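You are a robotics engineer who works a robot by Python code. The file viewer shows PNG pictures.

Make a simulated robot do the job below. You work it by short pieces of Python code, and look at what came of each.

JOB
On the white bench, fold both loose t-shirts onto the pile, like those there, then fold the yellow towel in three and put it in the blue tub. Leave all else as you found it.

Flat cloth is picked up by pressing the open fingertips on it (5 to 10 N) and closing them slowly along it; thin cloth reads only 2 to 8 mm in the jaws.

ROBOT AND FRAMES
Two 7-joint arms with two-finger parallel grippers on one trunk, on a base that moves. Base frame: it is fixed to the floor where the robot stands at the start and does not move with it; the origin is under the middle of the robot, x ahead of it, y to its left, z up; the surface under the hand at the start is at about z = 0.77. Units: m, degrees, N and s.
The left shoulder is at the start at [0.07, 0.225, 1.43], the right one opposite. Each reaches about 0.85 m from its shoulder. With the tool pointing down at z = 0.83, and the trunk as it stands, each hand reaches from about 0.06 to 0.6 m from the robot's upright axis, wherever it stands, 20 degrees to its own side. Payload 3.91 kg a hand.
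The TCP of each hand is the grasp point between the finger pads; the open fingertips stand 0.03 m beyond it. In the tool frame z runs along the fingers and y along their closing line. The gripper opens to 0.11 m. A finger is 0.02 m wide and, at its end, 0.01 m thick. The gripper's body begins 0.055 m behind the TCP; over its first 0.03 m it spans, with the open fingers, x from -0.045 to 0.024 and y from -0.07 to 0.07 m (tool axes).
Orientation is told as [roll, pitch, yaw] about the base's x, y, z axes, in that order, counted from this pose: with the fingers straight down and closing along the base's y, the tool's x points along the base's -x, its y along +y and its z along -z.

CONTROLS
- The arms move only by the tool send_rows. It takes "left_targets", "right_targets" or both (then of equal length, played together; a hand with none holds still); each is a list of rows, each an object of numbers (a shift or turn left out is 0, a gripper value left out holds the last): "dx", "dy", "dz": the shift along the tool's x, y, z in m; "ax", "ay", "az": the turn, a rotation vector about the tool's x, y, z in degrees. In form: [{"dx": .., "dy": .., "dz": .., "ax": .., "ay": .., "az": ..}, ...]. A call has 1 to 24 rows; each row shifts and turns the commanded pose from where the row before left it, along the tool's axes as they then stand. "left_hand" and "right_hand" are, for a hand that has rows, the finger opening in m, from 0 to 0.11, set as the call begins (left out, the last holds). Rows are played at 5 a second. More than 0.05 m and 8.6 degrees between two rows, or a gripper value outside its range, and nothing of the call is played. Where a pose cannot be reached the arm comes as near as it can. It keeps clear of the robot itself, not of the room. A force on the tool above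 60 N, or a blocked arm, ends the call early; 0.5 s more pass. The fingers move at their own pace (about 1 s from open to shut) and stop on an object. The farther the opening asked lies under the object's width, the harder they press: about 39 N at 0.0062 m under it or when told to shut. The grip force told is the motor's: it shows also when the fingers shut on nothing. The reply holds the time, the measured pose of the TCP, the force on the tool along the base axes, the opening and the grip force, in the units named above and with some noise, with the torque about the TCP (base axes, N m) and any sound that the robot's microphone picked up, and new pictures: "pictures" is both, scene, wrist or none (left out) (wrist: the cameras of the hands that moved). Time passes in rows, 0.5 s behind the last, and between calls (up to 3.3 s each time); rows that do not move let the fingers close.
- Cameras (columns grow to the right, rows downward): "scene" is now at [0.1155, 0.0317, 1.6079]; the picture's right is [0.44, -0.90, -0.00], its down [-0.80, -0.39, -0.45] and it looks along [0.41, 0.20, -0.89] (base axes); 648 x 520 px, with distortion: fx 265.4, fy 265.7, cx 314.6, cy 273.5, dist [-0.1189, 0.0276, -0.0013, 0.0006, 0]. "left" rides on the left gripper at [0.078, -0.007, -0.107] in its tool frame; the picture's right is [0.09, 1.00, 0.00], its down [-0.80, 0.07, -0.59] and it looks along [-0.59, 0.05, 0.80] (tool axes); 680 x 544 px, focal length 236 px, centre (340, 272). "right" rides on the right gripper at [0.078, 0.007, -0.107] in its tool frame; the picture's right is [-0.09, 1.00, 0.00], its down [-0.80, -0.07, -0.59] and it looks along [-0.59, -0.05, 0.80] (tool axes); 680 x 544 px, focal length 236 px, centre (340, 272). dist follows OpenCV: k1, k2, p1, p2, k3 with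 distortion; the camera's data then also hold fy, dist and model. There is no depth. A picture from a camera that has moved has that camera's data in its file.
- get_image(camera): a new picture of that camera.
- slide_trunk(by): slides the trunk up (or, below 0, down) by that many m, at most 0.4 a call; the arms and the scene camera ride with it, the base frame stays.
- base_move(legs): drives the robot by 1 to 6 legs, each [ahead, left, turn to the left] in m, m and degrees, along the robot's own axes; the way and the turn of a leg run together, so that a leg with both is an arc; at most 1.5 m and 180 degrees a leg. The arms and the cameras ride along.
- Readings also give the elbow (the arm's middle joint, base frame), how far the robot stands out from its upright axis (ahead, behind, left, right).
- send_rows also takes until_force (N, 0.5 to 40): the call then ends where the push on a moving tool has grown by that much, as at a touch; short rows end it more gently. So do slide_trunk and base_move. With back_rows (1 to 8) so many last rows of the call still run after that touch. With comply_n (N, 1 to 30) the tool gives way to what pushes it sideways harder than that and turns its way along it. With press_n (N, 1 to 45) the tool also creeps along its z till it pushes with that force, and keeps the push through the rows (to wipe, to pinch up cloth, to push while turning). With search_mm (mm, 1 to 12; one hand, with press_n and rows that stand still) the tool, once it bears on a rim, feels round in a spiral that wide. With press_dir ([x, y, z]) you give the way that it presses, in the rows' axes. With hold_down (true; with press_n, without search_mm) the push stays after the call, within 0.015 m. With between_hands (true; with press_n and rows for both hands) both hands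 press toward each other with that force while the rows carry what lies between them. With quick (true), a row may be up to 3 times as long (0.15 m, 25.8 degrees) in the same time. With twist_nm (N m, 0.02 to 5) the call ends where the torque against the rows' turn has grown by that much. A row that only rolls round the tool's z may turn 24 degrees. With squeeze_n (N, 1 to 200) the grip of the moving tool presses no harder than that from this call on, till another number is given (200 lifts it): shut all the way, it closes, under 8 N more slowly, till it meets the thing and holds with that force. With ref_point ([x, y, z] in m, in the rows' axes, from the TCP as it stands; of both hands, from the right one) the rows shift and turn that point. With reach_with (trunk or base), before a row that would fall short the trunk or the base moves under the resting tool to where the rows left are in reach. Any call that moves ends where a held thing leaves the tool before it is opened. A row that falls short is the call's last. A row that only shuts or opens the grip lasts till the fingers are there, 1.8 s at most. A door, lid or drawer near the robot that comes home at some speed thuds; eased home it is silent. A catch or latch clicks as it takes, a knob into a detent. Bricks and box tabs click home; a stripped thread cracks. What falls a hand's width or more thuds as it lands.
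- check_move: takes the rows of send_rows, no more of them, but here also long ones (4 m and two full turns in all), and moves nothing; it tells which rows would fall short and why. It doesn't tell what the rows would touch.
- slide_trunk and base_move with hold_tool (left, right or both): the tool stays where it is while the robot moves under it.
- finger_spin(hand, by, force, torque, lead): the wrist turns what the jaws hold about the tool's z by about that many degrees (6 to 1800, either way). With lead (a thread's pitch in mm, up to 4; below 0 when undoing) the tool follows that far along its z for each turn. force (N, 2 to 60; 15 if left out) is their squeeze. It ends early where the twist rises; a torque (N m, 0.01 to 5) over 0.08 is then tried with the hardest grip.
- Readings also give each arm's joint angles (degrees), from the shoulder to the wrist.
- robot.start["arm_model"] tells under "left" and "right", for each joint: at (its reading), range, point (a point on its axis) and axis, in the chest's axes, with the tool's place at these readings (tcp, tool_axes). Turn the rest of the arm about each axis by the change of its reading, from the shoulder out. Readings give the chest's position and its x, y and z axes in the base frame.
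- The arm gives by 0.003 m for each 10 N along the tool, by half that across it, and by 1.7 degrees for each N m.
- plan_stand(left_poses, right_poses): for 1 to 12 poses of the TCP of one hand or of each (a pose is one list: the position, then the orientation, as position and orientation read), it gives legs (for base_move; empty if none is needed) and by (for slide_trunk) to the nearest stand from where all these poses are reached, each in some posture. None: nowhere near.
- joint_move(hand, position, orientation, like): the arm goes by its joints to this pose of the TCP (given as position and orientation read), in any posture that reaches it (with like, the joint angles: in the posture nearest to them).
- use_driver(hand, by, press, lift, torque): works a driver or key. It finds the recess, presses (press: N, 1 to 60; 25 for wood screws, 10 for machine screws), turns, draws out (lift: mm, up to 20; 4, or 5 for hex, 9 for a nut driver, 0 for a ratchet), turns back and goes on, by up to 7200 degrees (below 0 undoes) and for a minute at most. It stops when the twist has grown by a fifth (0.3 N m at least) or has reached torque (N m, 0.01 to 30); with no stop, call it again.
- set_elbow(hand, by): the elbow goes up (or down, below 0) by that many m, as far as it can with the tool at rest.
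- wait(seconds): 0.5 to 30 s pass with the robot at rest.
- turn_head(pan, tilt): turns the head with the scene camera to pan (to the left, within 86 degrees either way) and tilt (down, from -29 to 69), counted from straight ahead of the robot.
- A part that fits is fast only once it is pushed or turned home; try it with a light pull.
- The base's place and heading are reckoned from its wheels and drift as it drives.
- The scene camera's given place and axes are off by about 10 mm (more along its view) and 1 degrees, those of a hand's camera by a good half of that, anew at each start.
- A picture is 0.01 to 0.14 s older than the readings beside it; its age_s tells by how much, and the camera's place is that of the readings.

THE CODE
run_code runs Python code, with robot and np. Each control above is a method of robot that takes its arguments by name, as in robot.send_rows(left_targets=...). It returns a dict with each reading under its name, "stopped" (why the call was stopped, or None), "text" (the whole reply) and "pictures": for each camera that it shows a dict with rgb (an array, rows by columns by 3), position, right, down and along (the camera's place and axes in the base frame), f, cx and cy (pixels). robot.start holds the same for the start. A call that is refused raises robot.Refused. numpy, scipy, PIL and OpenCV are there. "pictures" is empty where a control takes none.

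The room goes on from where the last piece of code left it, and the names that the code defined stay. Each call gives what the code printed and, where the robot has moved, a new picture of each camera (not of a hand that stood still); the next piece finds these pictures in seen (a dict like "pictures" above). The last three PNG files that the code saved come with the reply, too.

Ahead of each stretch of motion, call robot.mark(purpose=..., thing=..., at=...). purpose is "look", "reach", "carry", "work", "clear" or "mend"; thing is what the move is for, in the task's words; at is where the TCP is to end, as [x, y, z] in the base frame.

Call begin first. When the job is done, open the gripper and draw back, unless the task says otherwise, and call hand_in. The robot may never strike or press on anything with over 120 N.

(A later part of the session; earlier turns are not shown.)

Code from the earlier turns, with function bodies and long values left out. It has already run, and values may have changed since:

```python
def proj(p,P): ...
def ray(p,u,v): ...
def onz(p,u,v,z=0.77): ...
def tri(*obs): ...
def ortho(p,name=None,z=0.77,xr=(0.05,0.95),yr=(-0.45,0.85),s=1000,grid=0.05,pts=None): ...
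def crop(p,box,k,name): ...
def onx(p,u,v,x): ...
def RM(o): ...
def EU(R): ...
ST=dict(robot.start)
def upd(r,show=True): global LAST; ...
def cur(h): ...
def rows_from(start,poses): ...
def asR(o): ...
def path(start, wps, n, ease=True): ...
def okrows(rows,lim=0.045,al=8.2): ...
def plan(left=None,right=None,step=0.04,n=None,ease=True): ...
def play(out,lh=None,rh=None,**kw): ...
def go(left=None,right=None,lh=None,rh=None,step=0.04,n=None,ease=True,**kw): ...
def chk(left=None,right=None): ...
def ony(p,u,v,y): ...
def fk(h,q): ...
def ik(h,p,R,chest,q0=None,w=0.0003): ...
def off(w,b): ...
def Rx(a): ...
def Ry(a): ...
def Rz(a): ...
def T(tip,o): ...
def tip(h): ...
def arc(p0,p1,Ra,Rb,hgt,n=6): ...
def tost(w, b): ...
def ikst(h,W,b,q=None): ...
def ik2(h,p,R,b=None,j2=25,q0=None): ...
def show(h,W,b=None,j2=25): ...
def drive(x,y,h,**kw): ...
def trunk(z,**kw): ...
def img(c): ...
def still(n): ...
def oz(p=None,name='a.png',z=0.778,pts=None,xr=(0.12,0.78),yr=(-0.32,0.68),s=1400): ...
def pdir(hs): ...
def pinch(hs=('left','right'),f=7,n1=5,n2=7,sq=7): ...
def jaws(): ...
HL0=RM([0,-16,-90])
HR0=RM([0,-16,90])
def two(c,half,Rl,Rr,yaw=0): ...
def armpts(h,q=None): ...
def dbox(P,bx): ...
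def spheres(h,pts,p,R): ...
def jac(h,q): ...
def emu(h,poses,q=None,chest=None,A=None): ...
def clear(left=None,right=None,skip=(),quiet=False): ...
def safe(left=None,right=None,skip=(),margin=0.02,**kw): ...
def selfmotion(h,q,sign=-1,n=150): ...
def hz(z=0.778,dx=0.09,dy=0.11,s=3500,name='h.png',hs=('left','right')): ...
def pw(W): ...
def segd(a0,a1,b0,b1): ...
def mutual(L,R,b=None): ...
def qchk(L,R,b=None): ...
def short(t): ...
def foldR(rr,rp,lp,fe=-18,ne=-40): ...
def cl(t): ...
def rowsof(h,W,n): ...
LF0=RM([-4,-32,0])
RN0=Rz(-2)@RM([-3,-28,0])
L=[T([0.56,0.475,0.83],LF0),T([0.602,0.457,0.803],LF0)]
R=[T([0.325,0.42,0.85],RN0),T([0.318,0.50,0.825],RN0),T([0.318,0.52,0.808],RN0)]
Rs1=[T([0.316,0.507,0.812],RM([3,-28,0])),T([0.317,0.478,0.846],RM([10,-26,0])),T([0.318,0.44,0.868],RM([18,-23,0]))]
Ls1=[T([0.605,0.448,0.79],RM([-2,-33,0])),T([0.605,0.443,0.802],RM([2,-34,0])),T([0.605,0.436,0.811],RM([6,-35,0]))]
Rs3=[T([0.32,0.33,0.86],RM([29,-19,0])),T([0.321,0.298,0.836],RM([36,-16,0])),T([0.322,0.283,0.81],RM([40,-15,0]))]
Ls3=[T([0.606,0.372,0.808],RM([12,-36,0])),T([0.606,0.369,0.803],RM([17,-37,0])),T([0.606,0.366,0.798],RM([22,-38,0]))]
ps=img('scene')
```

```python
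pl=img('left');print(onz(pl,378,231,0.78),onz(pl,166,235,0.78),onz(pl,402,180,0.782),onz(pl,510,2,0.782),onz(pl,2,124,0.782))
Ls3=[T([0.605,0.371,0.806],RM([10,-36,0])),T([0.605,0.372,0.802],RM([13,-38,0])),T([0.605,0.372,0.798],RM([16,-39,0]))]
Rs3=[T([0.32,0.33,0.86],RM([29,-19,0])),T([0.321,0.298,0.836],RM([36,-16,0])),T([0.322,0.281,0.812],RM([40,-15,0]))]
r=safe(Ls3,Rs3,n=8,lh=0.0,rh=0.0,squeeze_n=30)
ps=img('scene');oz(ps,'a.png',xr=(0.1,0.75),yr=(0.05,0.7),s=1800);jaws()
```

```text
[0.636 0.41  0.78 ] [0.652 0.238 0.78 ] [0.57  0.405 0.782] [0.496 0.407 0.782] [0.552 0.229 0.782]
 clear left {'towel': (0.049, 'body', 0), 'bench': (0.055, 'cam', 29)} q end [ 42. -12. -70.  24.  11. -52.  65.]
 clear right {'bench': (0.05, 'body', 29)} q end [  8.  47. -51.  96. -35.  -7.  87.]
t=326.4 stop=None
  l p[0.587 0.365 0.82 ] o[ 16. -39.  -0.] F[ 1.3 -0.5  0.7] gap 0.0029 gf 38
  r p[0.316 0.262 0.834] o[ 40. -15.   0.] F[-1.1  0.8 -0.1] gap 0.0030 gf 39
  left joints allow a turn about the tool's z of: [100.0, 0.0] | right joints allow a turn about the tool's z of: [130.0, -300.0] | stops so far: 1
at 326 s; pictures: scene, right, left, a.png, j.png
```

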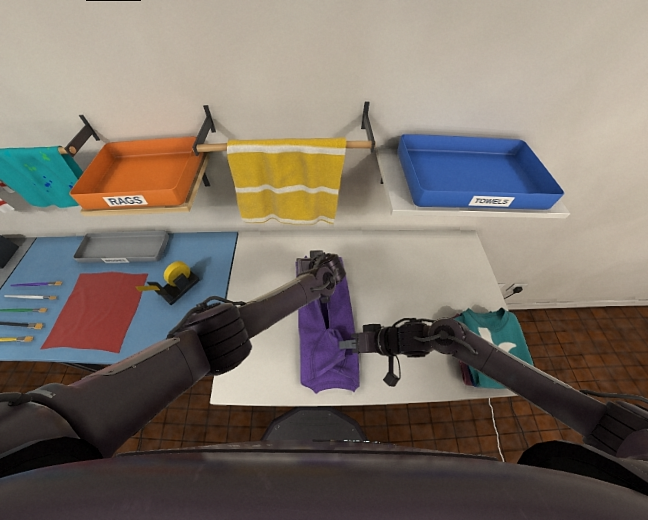

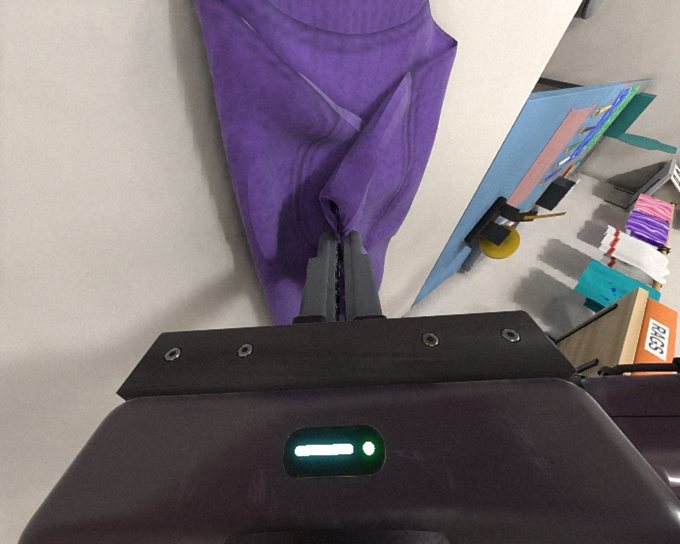

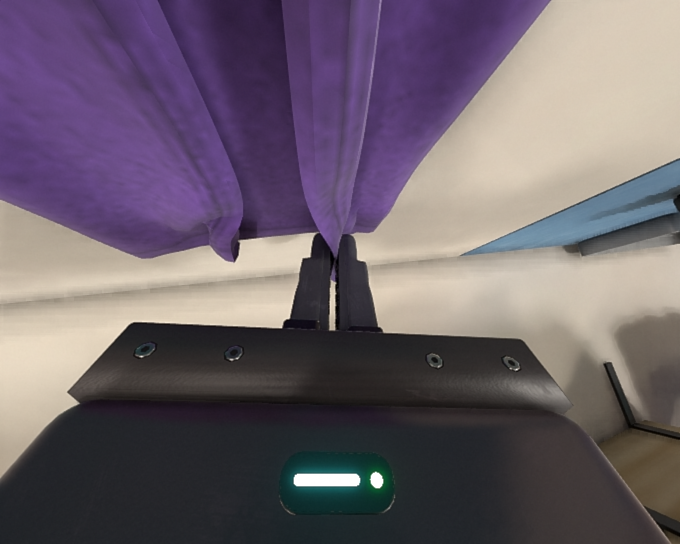

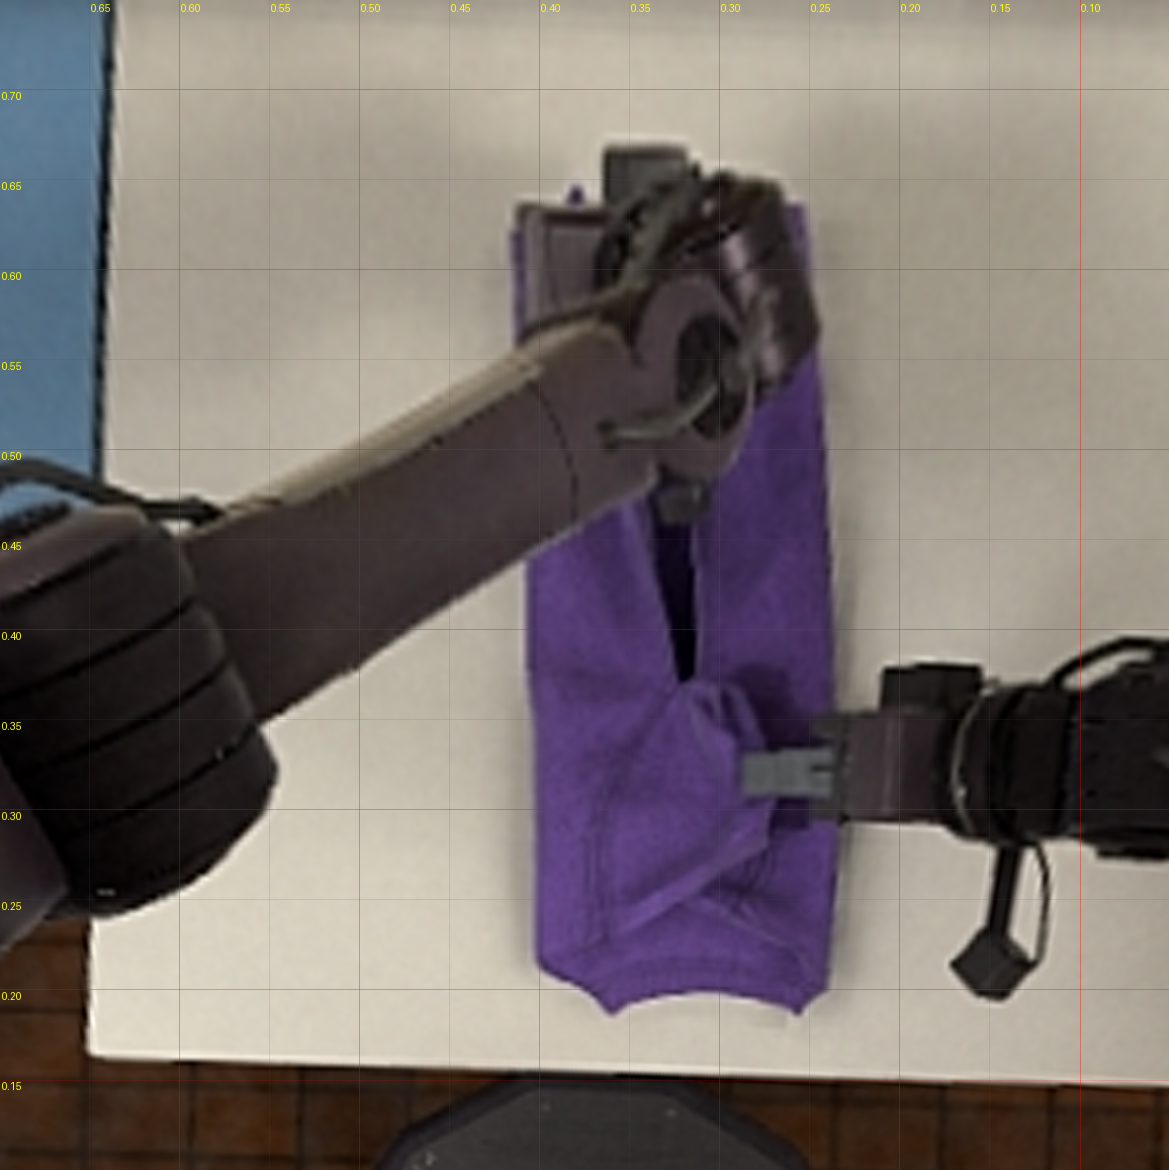

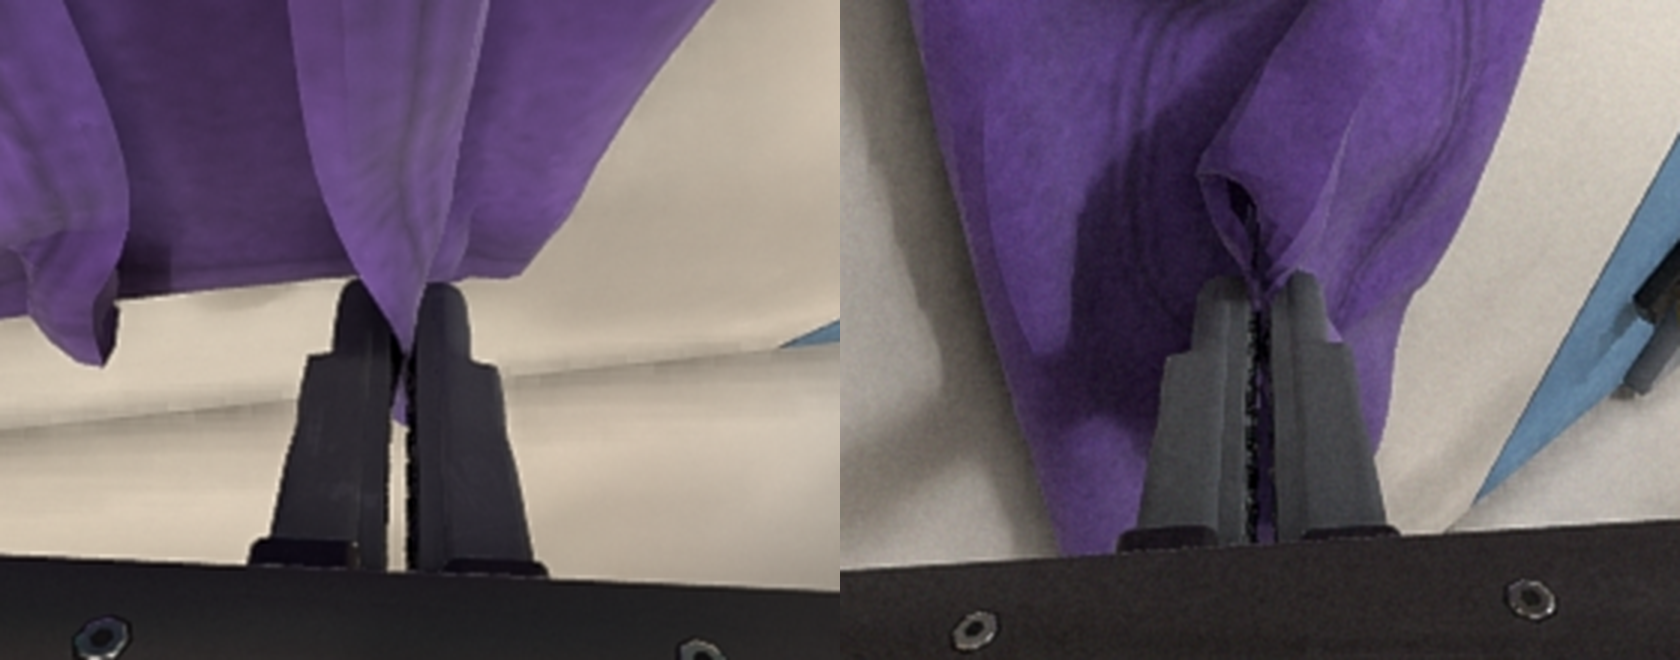

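```python
robot.mark(purpose='clear',thing='purple t-shirt left side',at=[0.45,0.45,0.89])
La=[T([0.605,0.367,0.796],RM([14,-39,0]))];Ra=[T([0.322,0.276,0.810],RM([40,-15,0]))]
Lb=[T([0.604,0.35,0.794],RM([6,-40,0])),T([0.60,0.326,0.799],RM([-3,-40,0])),T([0.57,0.335,0.845],RM([-5,-35,-5])),T([0.48,0.41,0.865],RM([-3,-26,-20])),T([0.38,0.45,0.87],RM([0,-20,-40]))]
Rb=[T([0.322,0.25,0.808],RM([38,-15,0])),T([0.322,0.228,0.83],RM([30,-16,0])),T([0.32,0.225,0.865],RM([14,-16,18])),T([0.31,0.265,0.875],RM([0,-16,42]))]
print(robot.check_move(left_targets=rowsof('left',La+Lb,20),right_targets=rowsof('right',Ra+Rb,20))['text'])
r=go(La,Ra,n=3,lh=0.025,rh=0.025)
r=safe(Lb,Rb,lh=0.025,rh=0.025,n=14)
robot.mark(purpose='reach',thing='purple t-shirt collar end',at=[0.21,0.31,0.83])
drive(-0.10,0.312,0)
print(tip('left'),tip('right'))
ps=img('scene');oz(ps,'a.png',xr=(0.1,0.75),yr=(0.0,0.65),s=1800)
```

```text
every row is in reach
t=328.2 stop=None
  l p[0.586 0.361 0.818] o[ 14. -39.   0.] F[ 0.1 -0.7  1.6] gap 0.0250 gf 0
  r p[0.316 0.257 0.832] o[ 40. -15.   0.] F[-0.8  0.3 -0.2] gap 0.0250 gf 0
  left joints allow a turn about the tool's z of: [120.0, -10.0] | right joints allow a turn about the tool's z of: [130.0, -300.0] | stops so far: 1
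 clear left {'towel': (0.048, 'body', 11), 'bench': (0.052, 'cam', 3)} q end [  9.  33. -36. 106. -59. -54.  65.]
 clear right {'bench': (0.048, 'body', 0)} q end [ 23.  44. -59. 114. -62. -49.  83.]
t=331.6 stop=None
  l p[0.372 0.459 0.898] o[ -0. -20. -40.] F[ 0.2 -1.4  0.2] gap 0.0250 gf 0
  r p[0.303 0.26  0.905] o[  0. -16.  42.] F[ 1.4 -1.9 -0.2] gap 0.0250 gf 0
  left joints allow a turn about the tool's z of: [290.0, -200.0] | right joints allow a turn about the tool's z of: [240.0, -290.0] | stops so far: 1
t=333.3 stop=None
  l p[0.308 0.416 0.898] o[ -0. -20. -38.] F[-0.3 -2.1  0.3] gap 0.0250 gf 0
  r p[0.246 0.215 0.905] o[  0. -16.  44.] F[0.6 0.2 0. ] gap 0.0250 gf 0
  stops so far: 1
  base [-0.0964, 0.3175, -0.1] chest [-0.0963, 0.3161, 1.3648]
[0.316 0.41  0.87 ] [0.252 0.221 0.876]
at 333 s; pictures: scene, right, left, a.png
```

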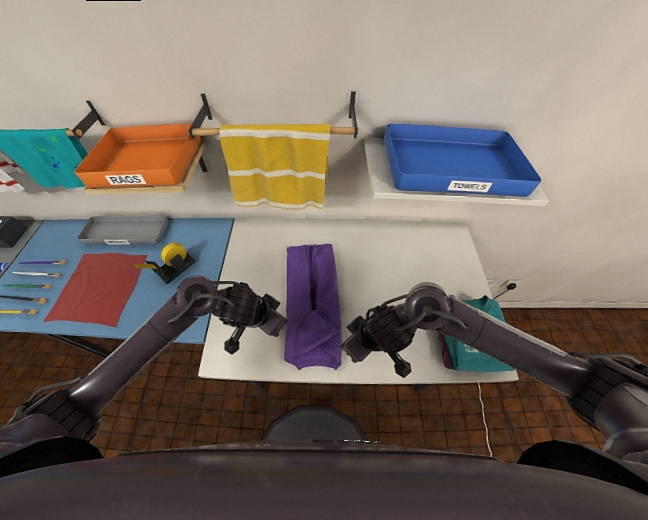

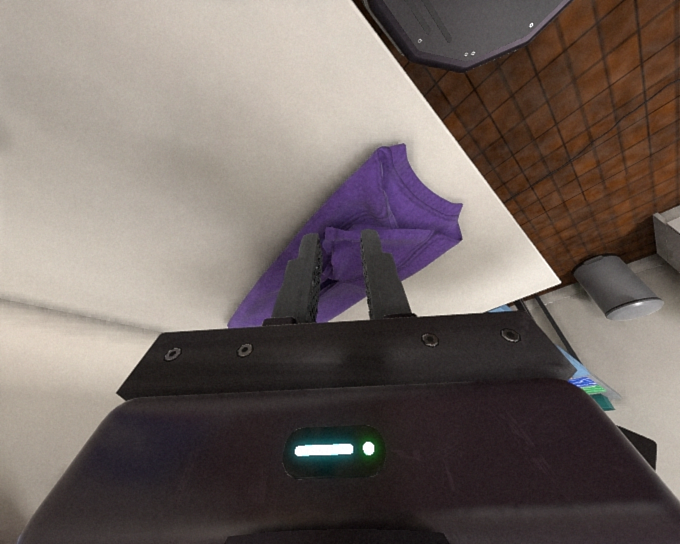

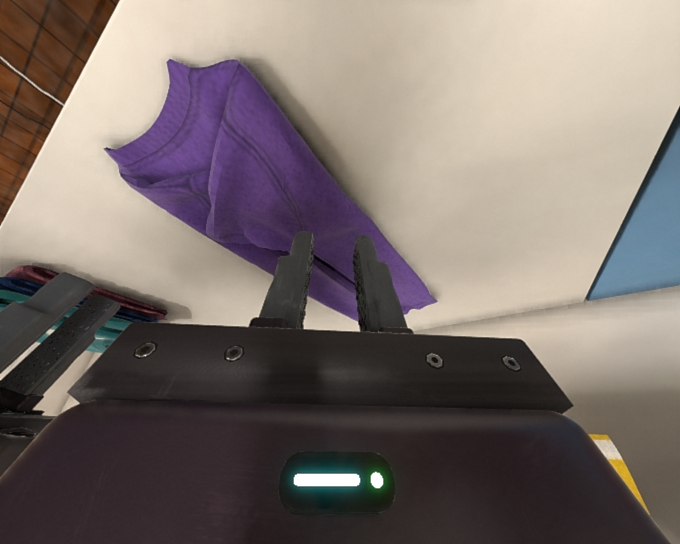

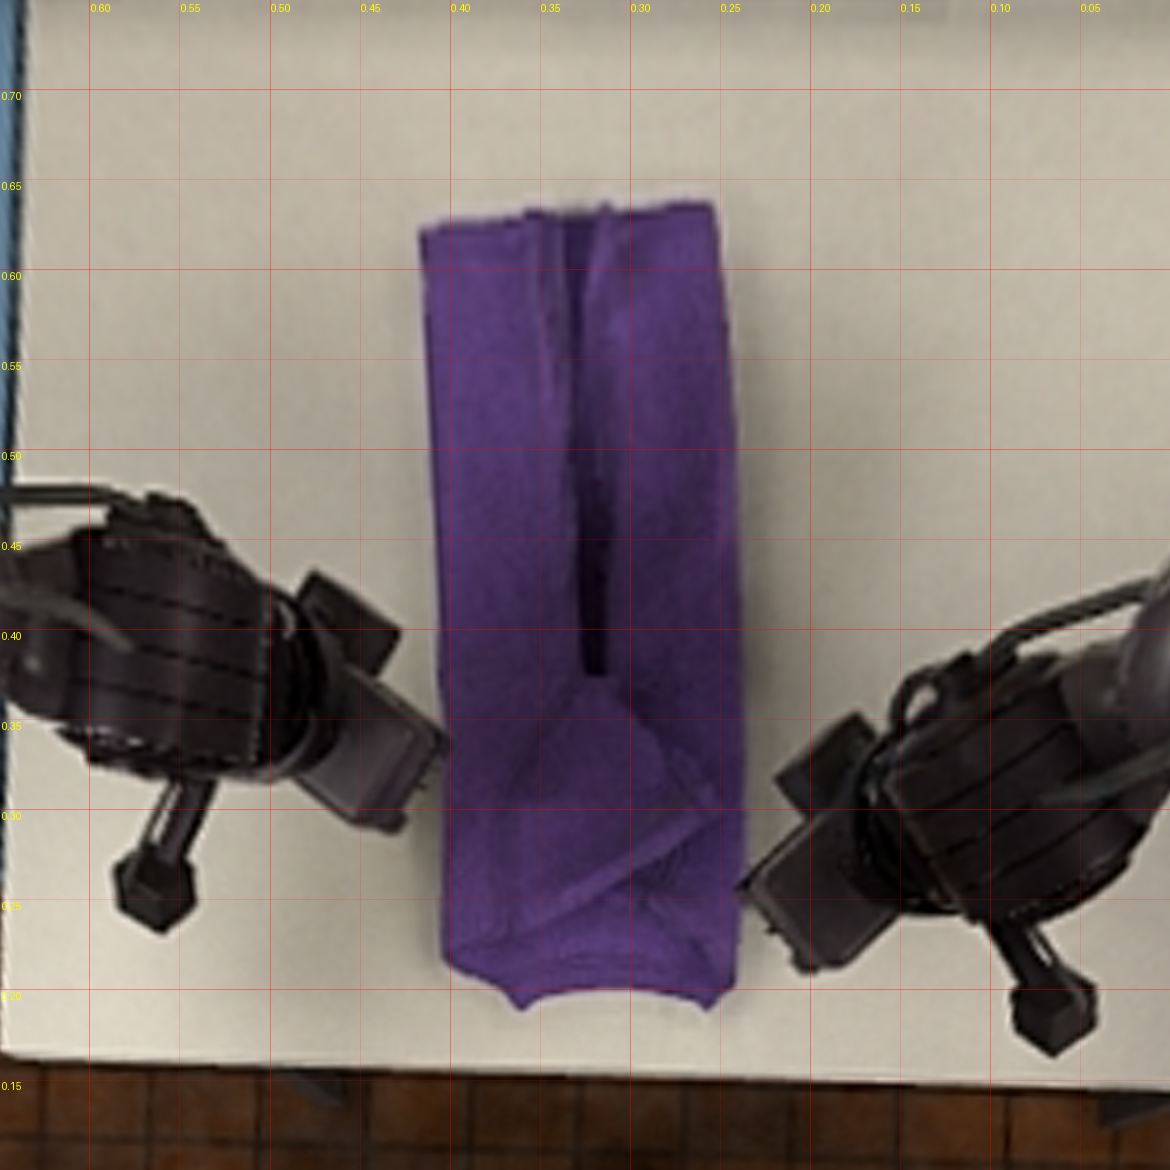

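```python
SL_=Ry(-5)@HL0;SR_=Ry(-5)@HR0
L=[T([0.26,0.39,0.845],Ry(-3)@RM([0,-17,-70])),T([0.230,0.372,0.806],SL_)]
R=[T([0.228,0.245,0.845],Ry(-3)@RM([0,-16,72])),T([0.218,0.26,0.806],SR_)]
r=safe(L,R,lh=0.042,rh=0.042)
hz(dx=0.08,dy=0.09,s=4200);print(tip('left'),tip('right'))
```

```text
clear left {} q end [ 14.  36. -55. 101. -53. -44.  20.]
 clear right {} q end [ 27.  41. -74. 103. -47. -39.  30.]
t=335.9 stop=None
  l p[0.229 0.38  0.833] o[  5. -16. -92.] F[-2.3 -3.2  1. ] gap 0.0419 gf 0
  r p[0.216 0.253 0.834] o[ -5. -16.  92.] F[ 2.2 -0.7  0.9] gap 0.0420 gf 0
  left joints allow a turn about the tool's z of: [240.0, -220.0] | right joints allow a turn about the tool's z of: [240.0, -240.0] | stops so far: 1
[0.231 0.372 0.804] [0.219 0.261 0.805]
at 336 s; pictures: scene, right, left, h.png
```

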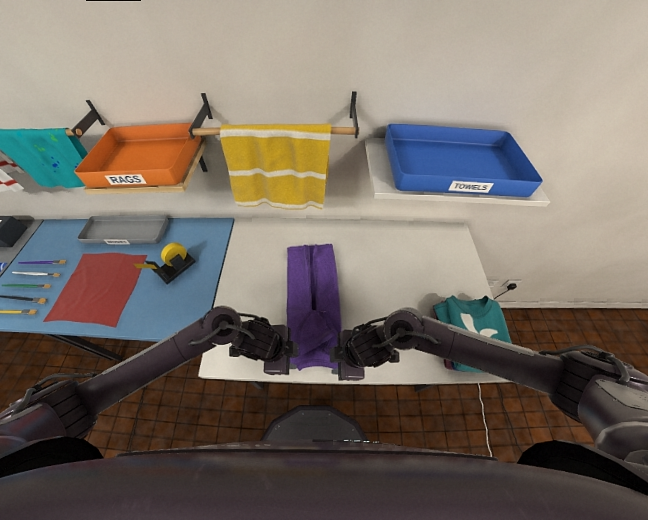

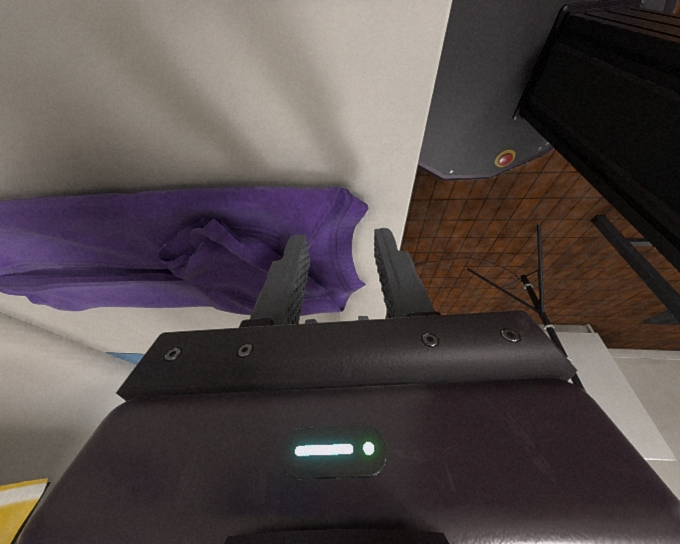

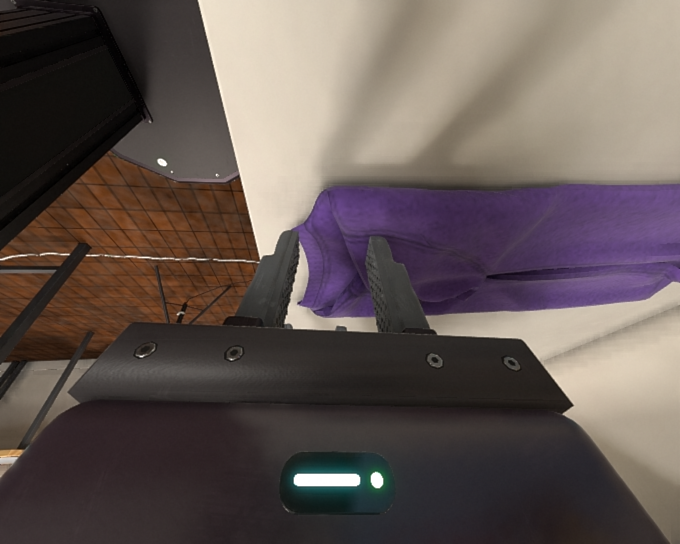

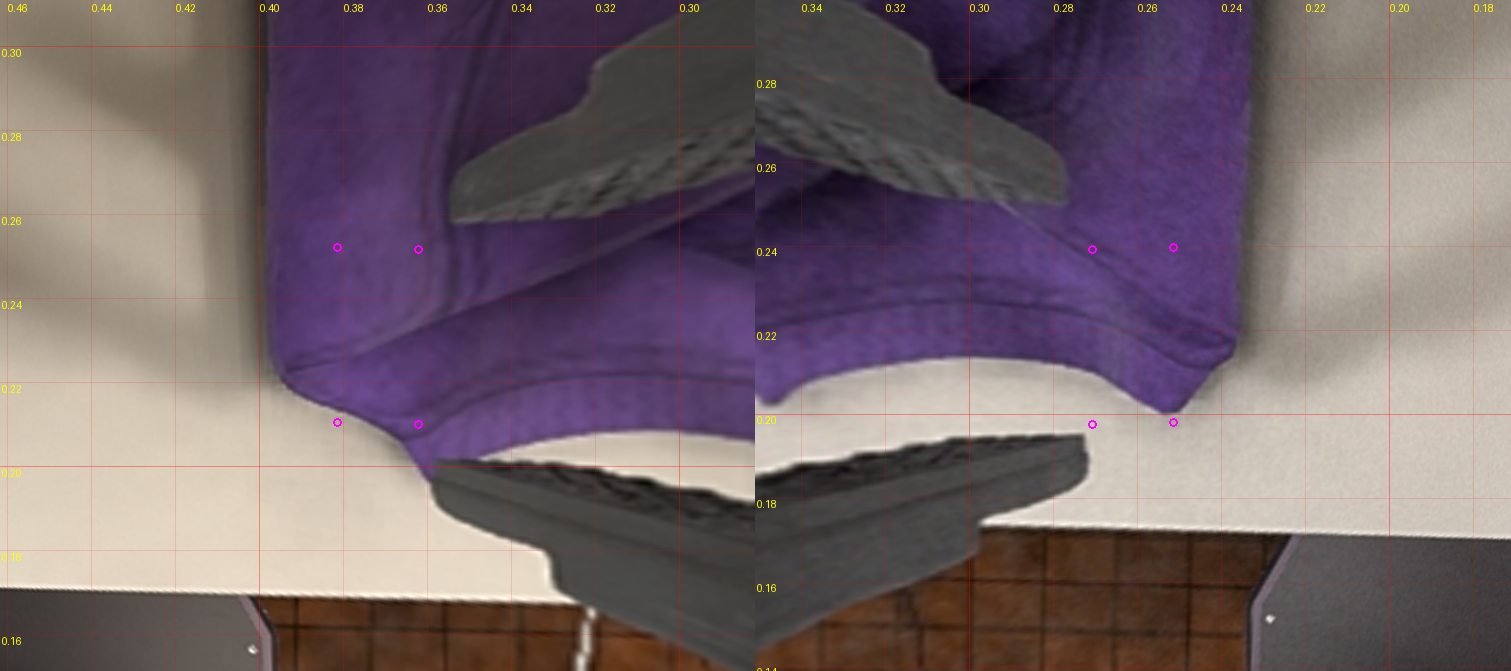

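```python
robot.mark(purpose='reach',thing='purple t-shirt shoulders',at=[0.222,0.317,0.808])
r=go([T([0.227,0.374,0.781],SL_)],[T([0.217,0.259,0.781],SR_)],n=3)
pinch()
jaws();ps=img('scene');oz(ps,'a.png',xr=(0.1,0.75),yr=(0.0,0.65),s=1800)
```

```text
t=336.9 stop=None
  l p[0.225 0.382 0.811] o[  5. -16. -91.] F[-1.1 -3.6 -1.7] gap 0.0419 gf 0
  r p[0.215 0.25  0.81 ] o[ -5. -16.  92.] F[0.9 0.5 1.1] gap 0.0420 gf 0
  left joints allow a turn about the tool's z of: [240.0, -210.0] | right joints allow a turn about the tool's z of: [240.0, -240.0] | stops so far: 1
t=338.3 stop=None
  l p[0.226 0.382 0.804] o[  5. -16. -92.] F[ 0.2 -3.2  9.4] gap 0.0419 gf 0
  r p[0.215 0.25  0.804] o[ -5. -16.  92.] F[ 0.5 -0.4  2.3] gap 0.0419 gf 0
  left joints allow a turn about the tool's z of: [240.0, -200.0] | right joints allow a turn about the tool's z of: [240.0, -240.0] | stops so far: 1
  tips [array([0.228, 0.373, 0.775]), array([0.218, 0.259, 0.776])]
t=343.2 stop=None
  l p[0.226 0.381 0.804] o[  6. -16. -92.] F[-0.2 -2.2  8.6] gap 0.0039 gf 10
  r p[0.216 0.251 0.805] o[ -5. -16.  92.] F[ 1.3 -0.7  7. ] gap 0.0126 gf 4
  left joints allow a turn about the tool's z of: [240.0, -200.0] | right joints allow a turn about the tool's z of: [240.0, -240.0] | stops so far: 1
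  tips [array([0.229, 0.373, 0.776]), array([0.218, 0.259, 0.776])]
at 343 s; pictures: scene, right, left, j.png, a.png
```

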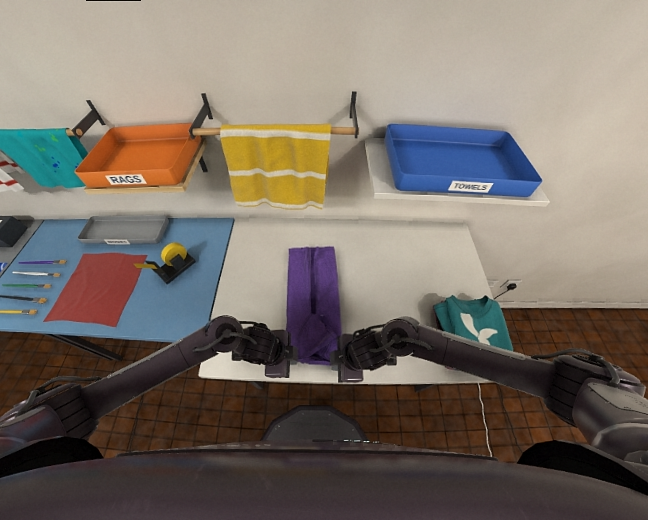

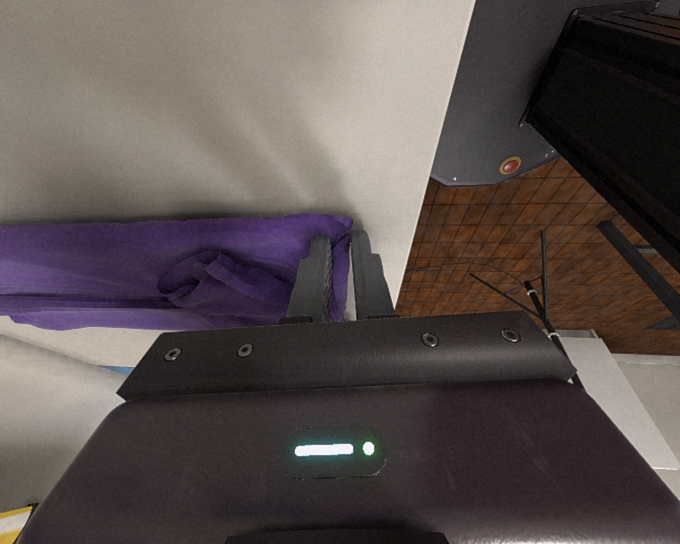

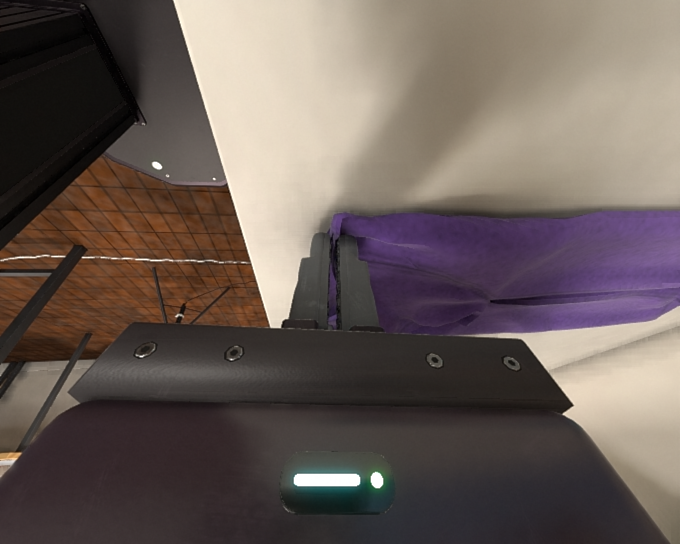

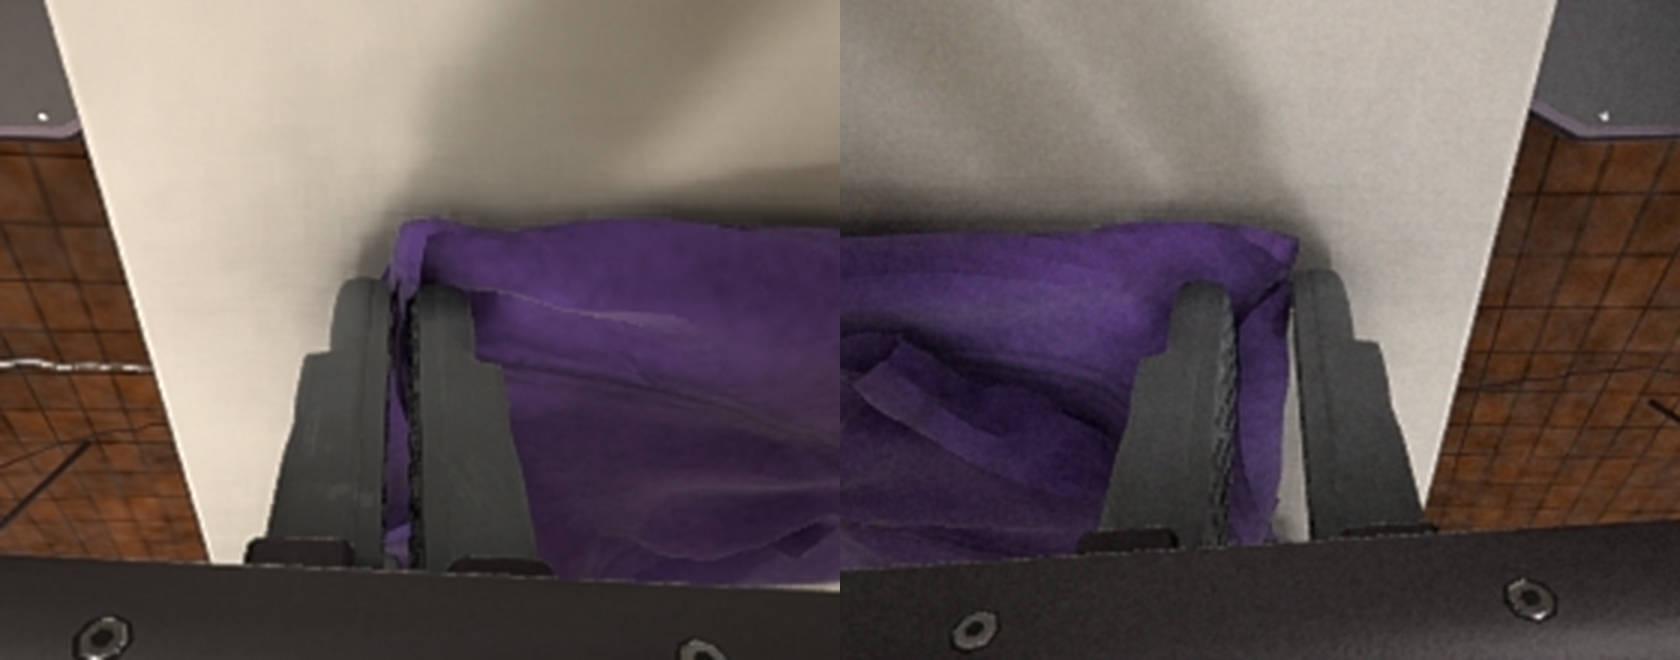

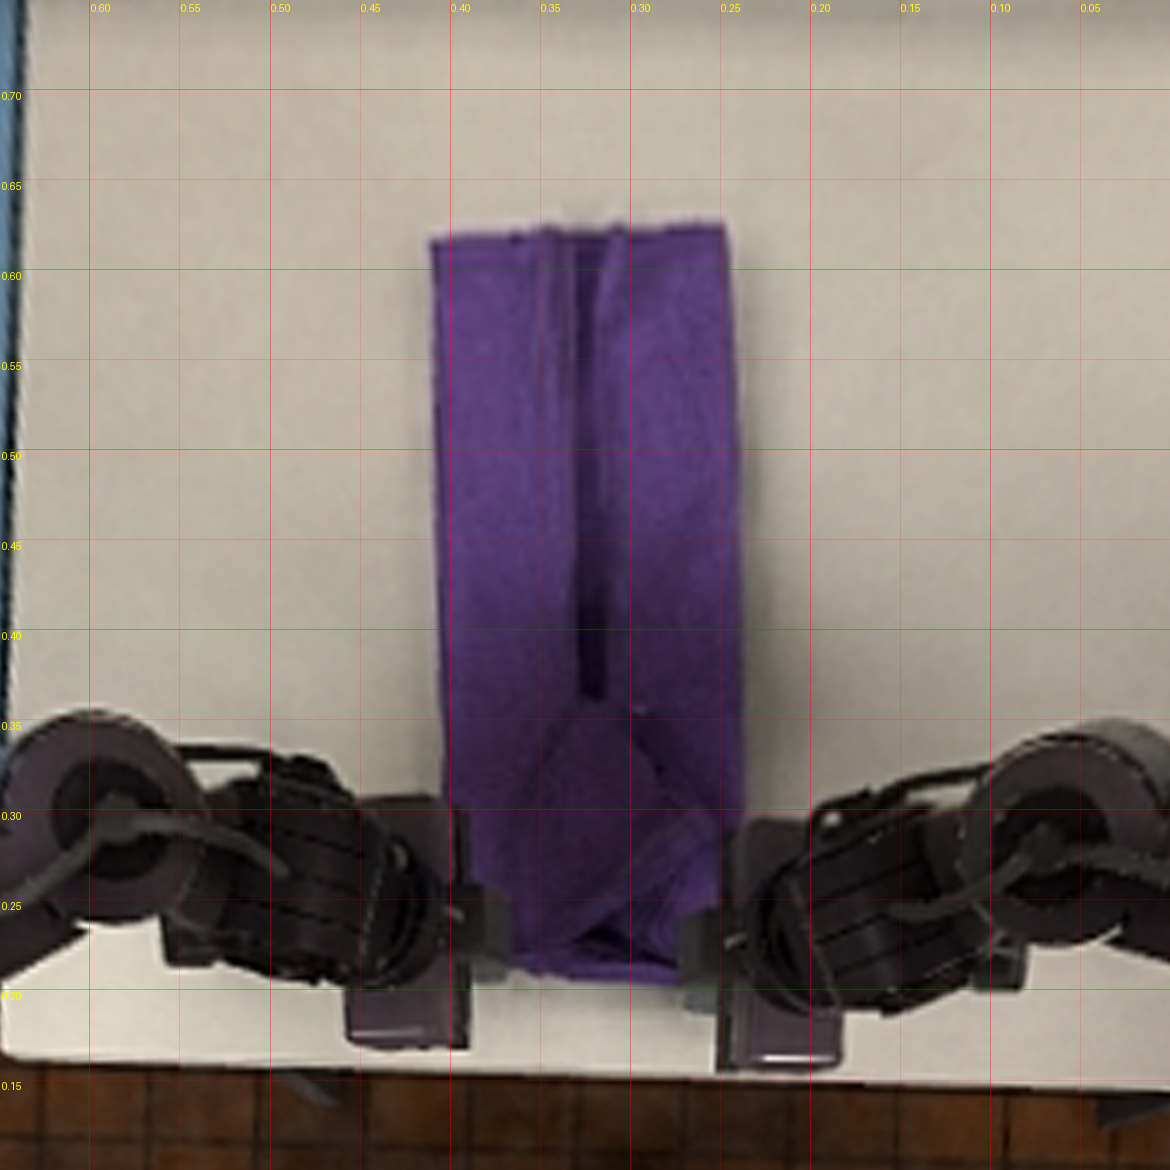

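```python
upd(robot.send_rows(left_targets=still(4),right_targets=still(4),left_hand=0.0,right_hand=0.0,squeeze_n=30,press_n=5,press_dir=pdir(('left','right'))))
jaws()
```

```text
t=344.3 stop=None
  l p[0.226 0.381 0.805] o[  5. -16. -92.] F[-1.  -2.2  5.1] gap 0.0031 gf 39
  r p[0.215 0.251 0.805] o[ -6. -16.  92.] F[1.1 0.4 5.7] gap 0.0030 gf 39
  left joints allow a turn about the tool's z of: [240.0, -200.0] | right joints allow a turn about the tool's z of: [240.0, -240.0] | stops so far: 1
at 344 s; pictures: scene, right, j.png
```

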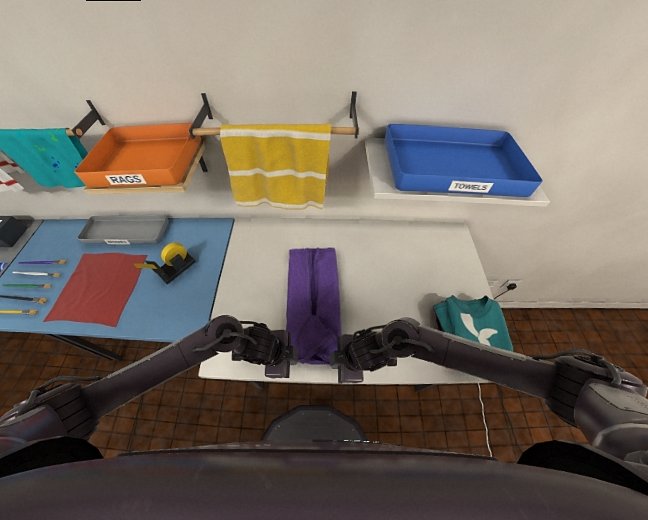

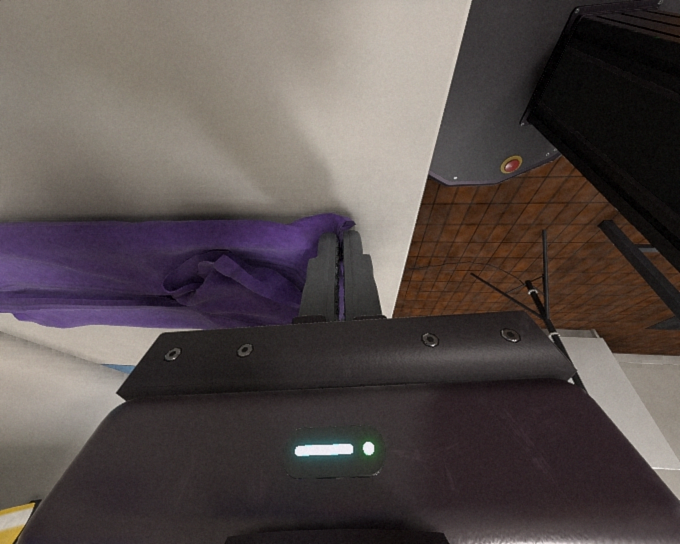

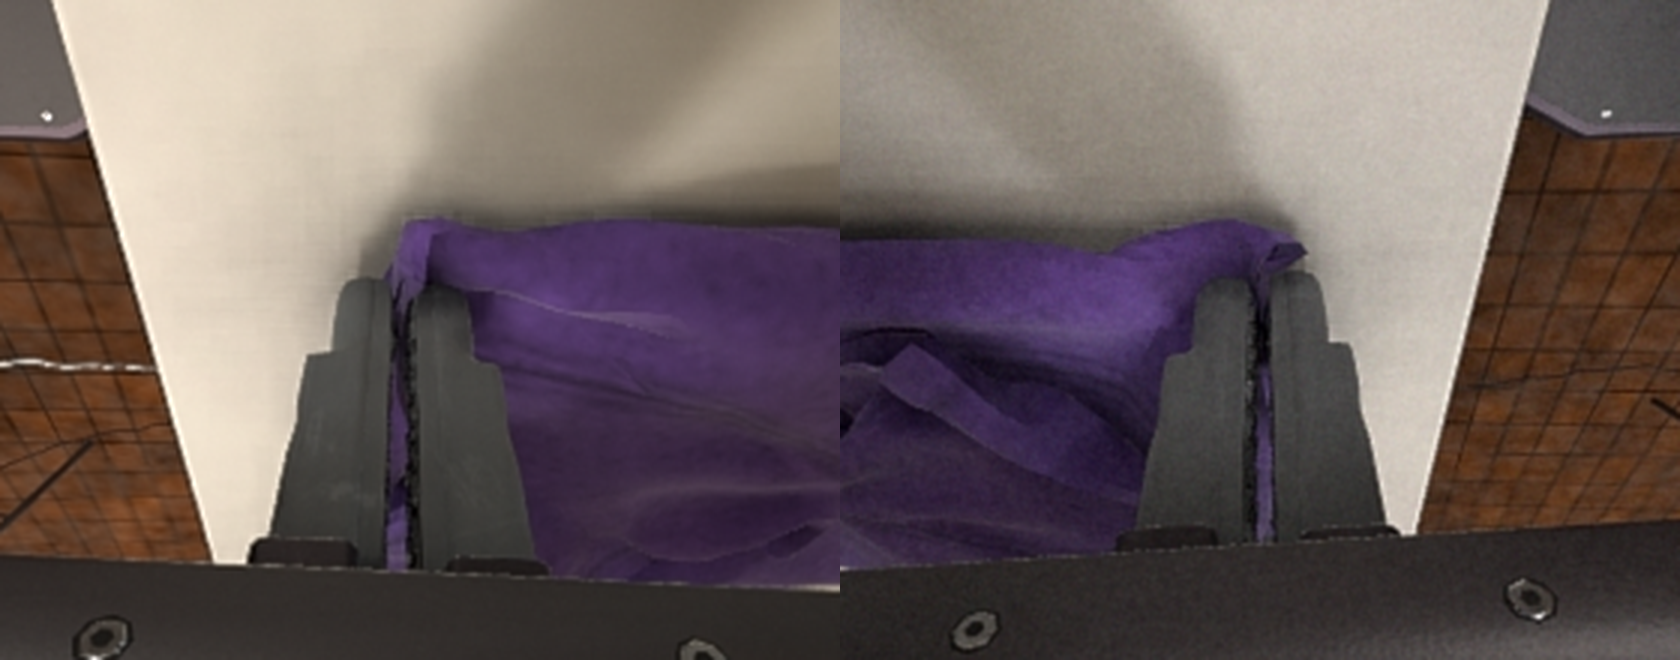

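```python
robot.mark(purpose='work',thing='purple t-shirt: fold it in half',at=[0.53,0.322,0.84])
def pair(x,y,z,tilt,dx=0,dz=0,half=0.0572,pit=-16):
    return T([x+dx/2,y+half,z+dz/2],Ry(tilt)@RM([0,pit,-90])),T([x-dx/2,y-half,z-dz/2],Ry(tilt)@RM([0,pit,90]))
W=[pair(0.232,0.316,0.83,-6,0.010,-0.005),pair(0.26,0.317,0.90,-8,0.005,-0.011),pair(0.315,0.318,0.952,-10,0,-0.014),pair(0.385,0.319,0.955,-12,-0.006,-0.012)]
r=safe([w[0] for w in W],[w[1] for w in W],n=14,lh=0.0,rh=0.0,squeeze_n=30)
ps=img('scene');oz(ps,'a.png',xr=(0.1,0.75),yr=(0.0,0.65),s=1800,z=0.78)
```

```text
clear left {} q end [ 36.  29. -45.  96. -81. -41.  36.]
 clear right {} q end [ 49.  33. -60.  97. -75. -32.  43.]
t=347.7 stop=None
  l p[0.375 0.384 0.975] o[ 12. -15. -94.] F[-0.6 -1.6  0.1] gap 0.0031 gf 39
  r p[0.382 0.254 0.987] o[-12. -15.  94.] F[ 0.7  0.8 -1.5] gap 0.0029 gf 39
  left joints allow a turn about the tool's z of: [250.0, -130.0] | right joints allow a turn about the tool's z of: [130.0, -250.0] | stops so far: 1
at 348 s; pictures: scene, right, left, a.png
```

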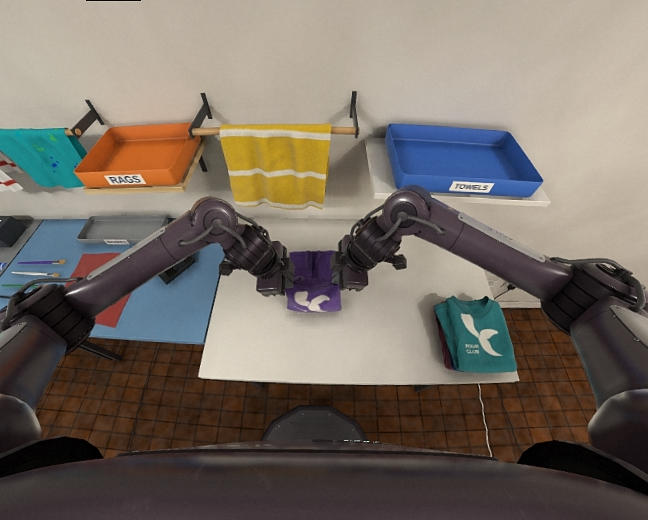

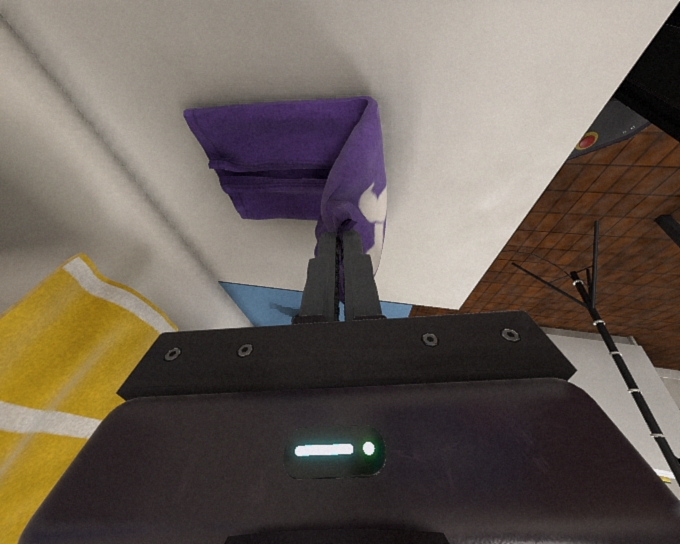

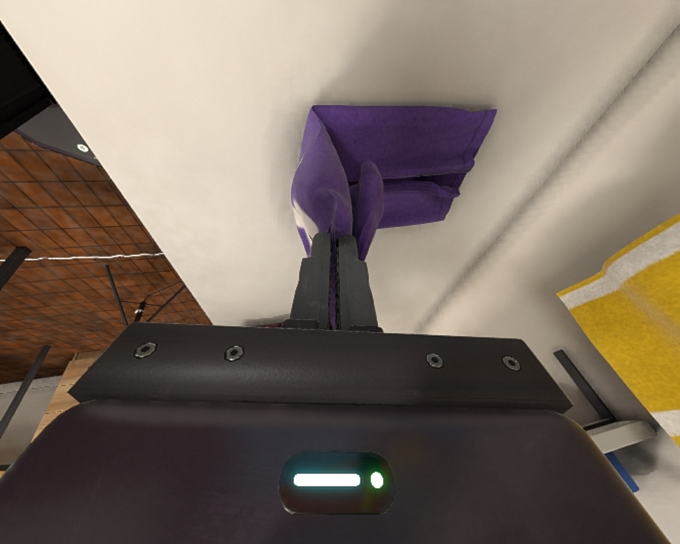

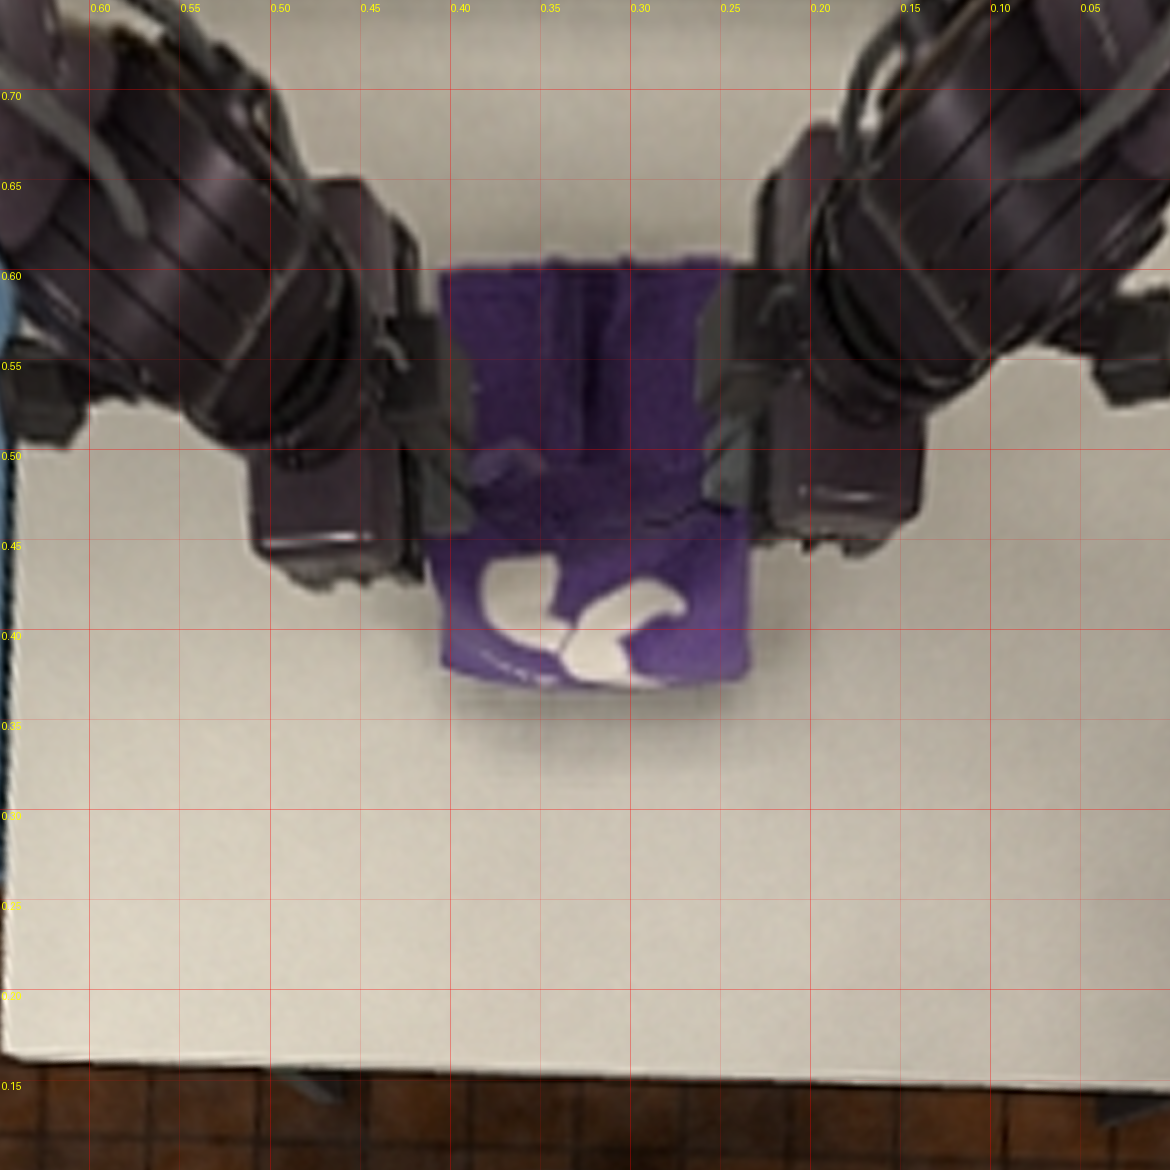

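```python
pl=img('left');pr=img('right')
print(tri((pl,497,110),(pr,242,218)),tri((pl,443,220),(pr,184,112)))
print(onz(pl,497,110,0.785),onz(pr,184,112,0.785),onz(pl,314,105,0.78),onz(pr,372,97,0.78))
print(tip('left'),tip('right'),ST['right_joint angles'],ST['right_elbow'])
W=[pair(0.47,0.32,0.925,-18,-0.011,-0.009),pair(0.545,0.321,0.868,-25,-0.015,-0.004),pair(0.585,0.322,0.825,-30,-0.016,0),pair(0.595,0.322,0.808,-32,-0.016,0)]
print(cl(qchk([w[0] for w in W],[w[1] for w in W])));clear([w[0] for w in W],[w[1] for w in W])
print(cl(qchk([w[0] for w in W],[w[1] for w in W],(-0.04,0.3175,0,1.365))))
```

```text
(array([0.602, 0.402, 0.776]), [0.0034, 0.0034]) (array([0.605, 0.24 , 0.779]), [0.0021, 0.0021])
[0.589 0.405 0.785] [0.603 0.239 0.785] [0.384 0.403 0.78 ] [0.385 0.233 0.78 ]
[0.381 0.376 0.947] [0.388 0.262 0.958] [56.4, 35.8, -70.9, 98.6, -70.3, -26.5, 46.8] [0.186, -0.069, 1.229]
every row is in reach
 clear left {'towel': (0.026, 'body', 26)} q end [ 51.  10. -75.  36. -25. -13.  -4.]
 clear right {'shelf': (-0.007, 'j6', 21), 'tub': (0.025, 'j5', 24), 'towel': (0.012, 'body', 25)} q end [ 55.   2. -83.  22. -24.  -5.   2.]
every row is in reach
at 350 s; pictures: scene
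```

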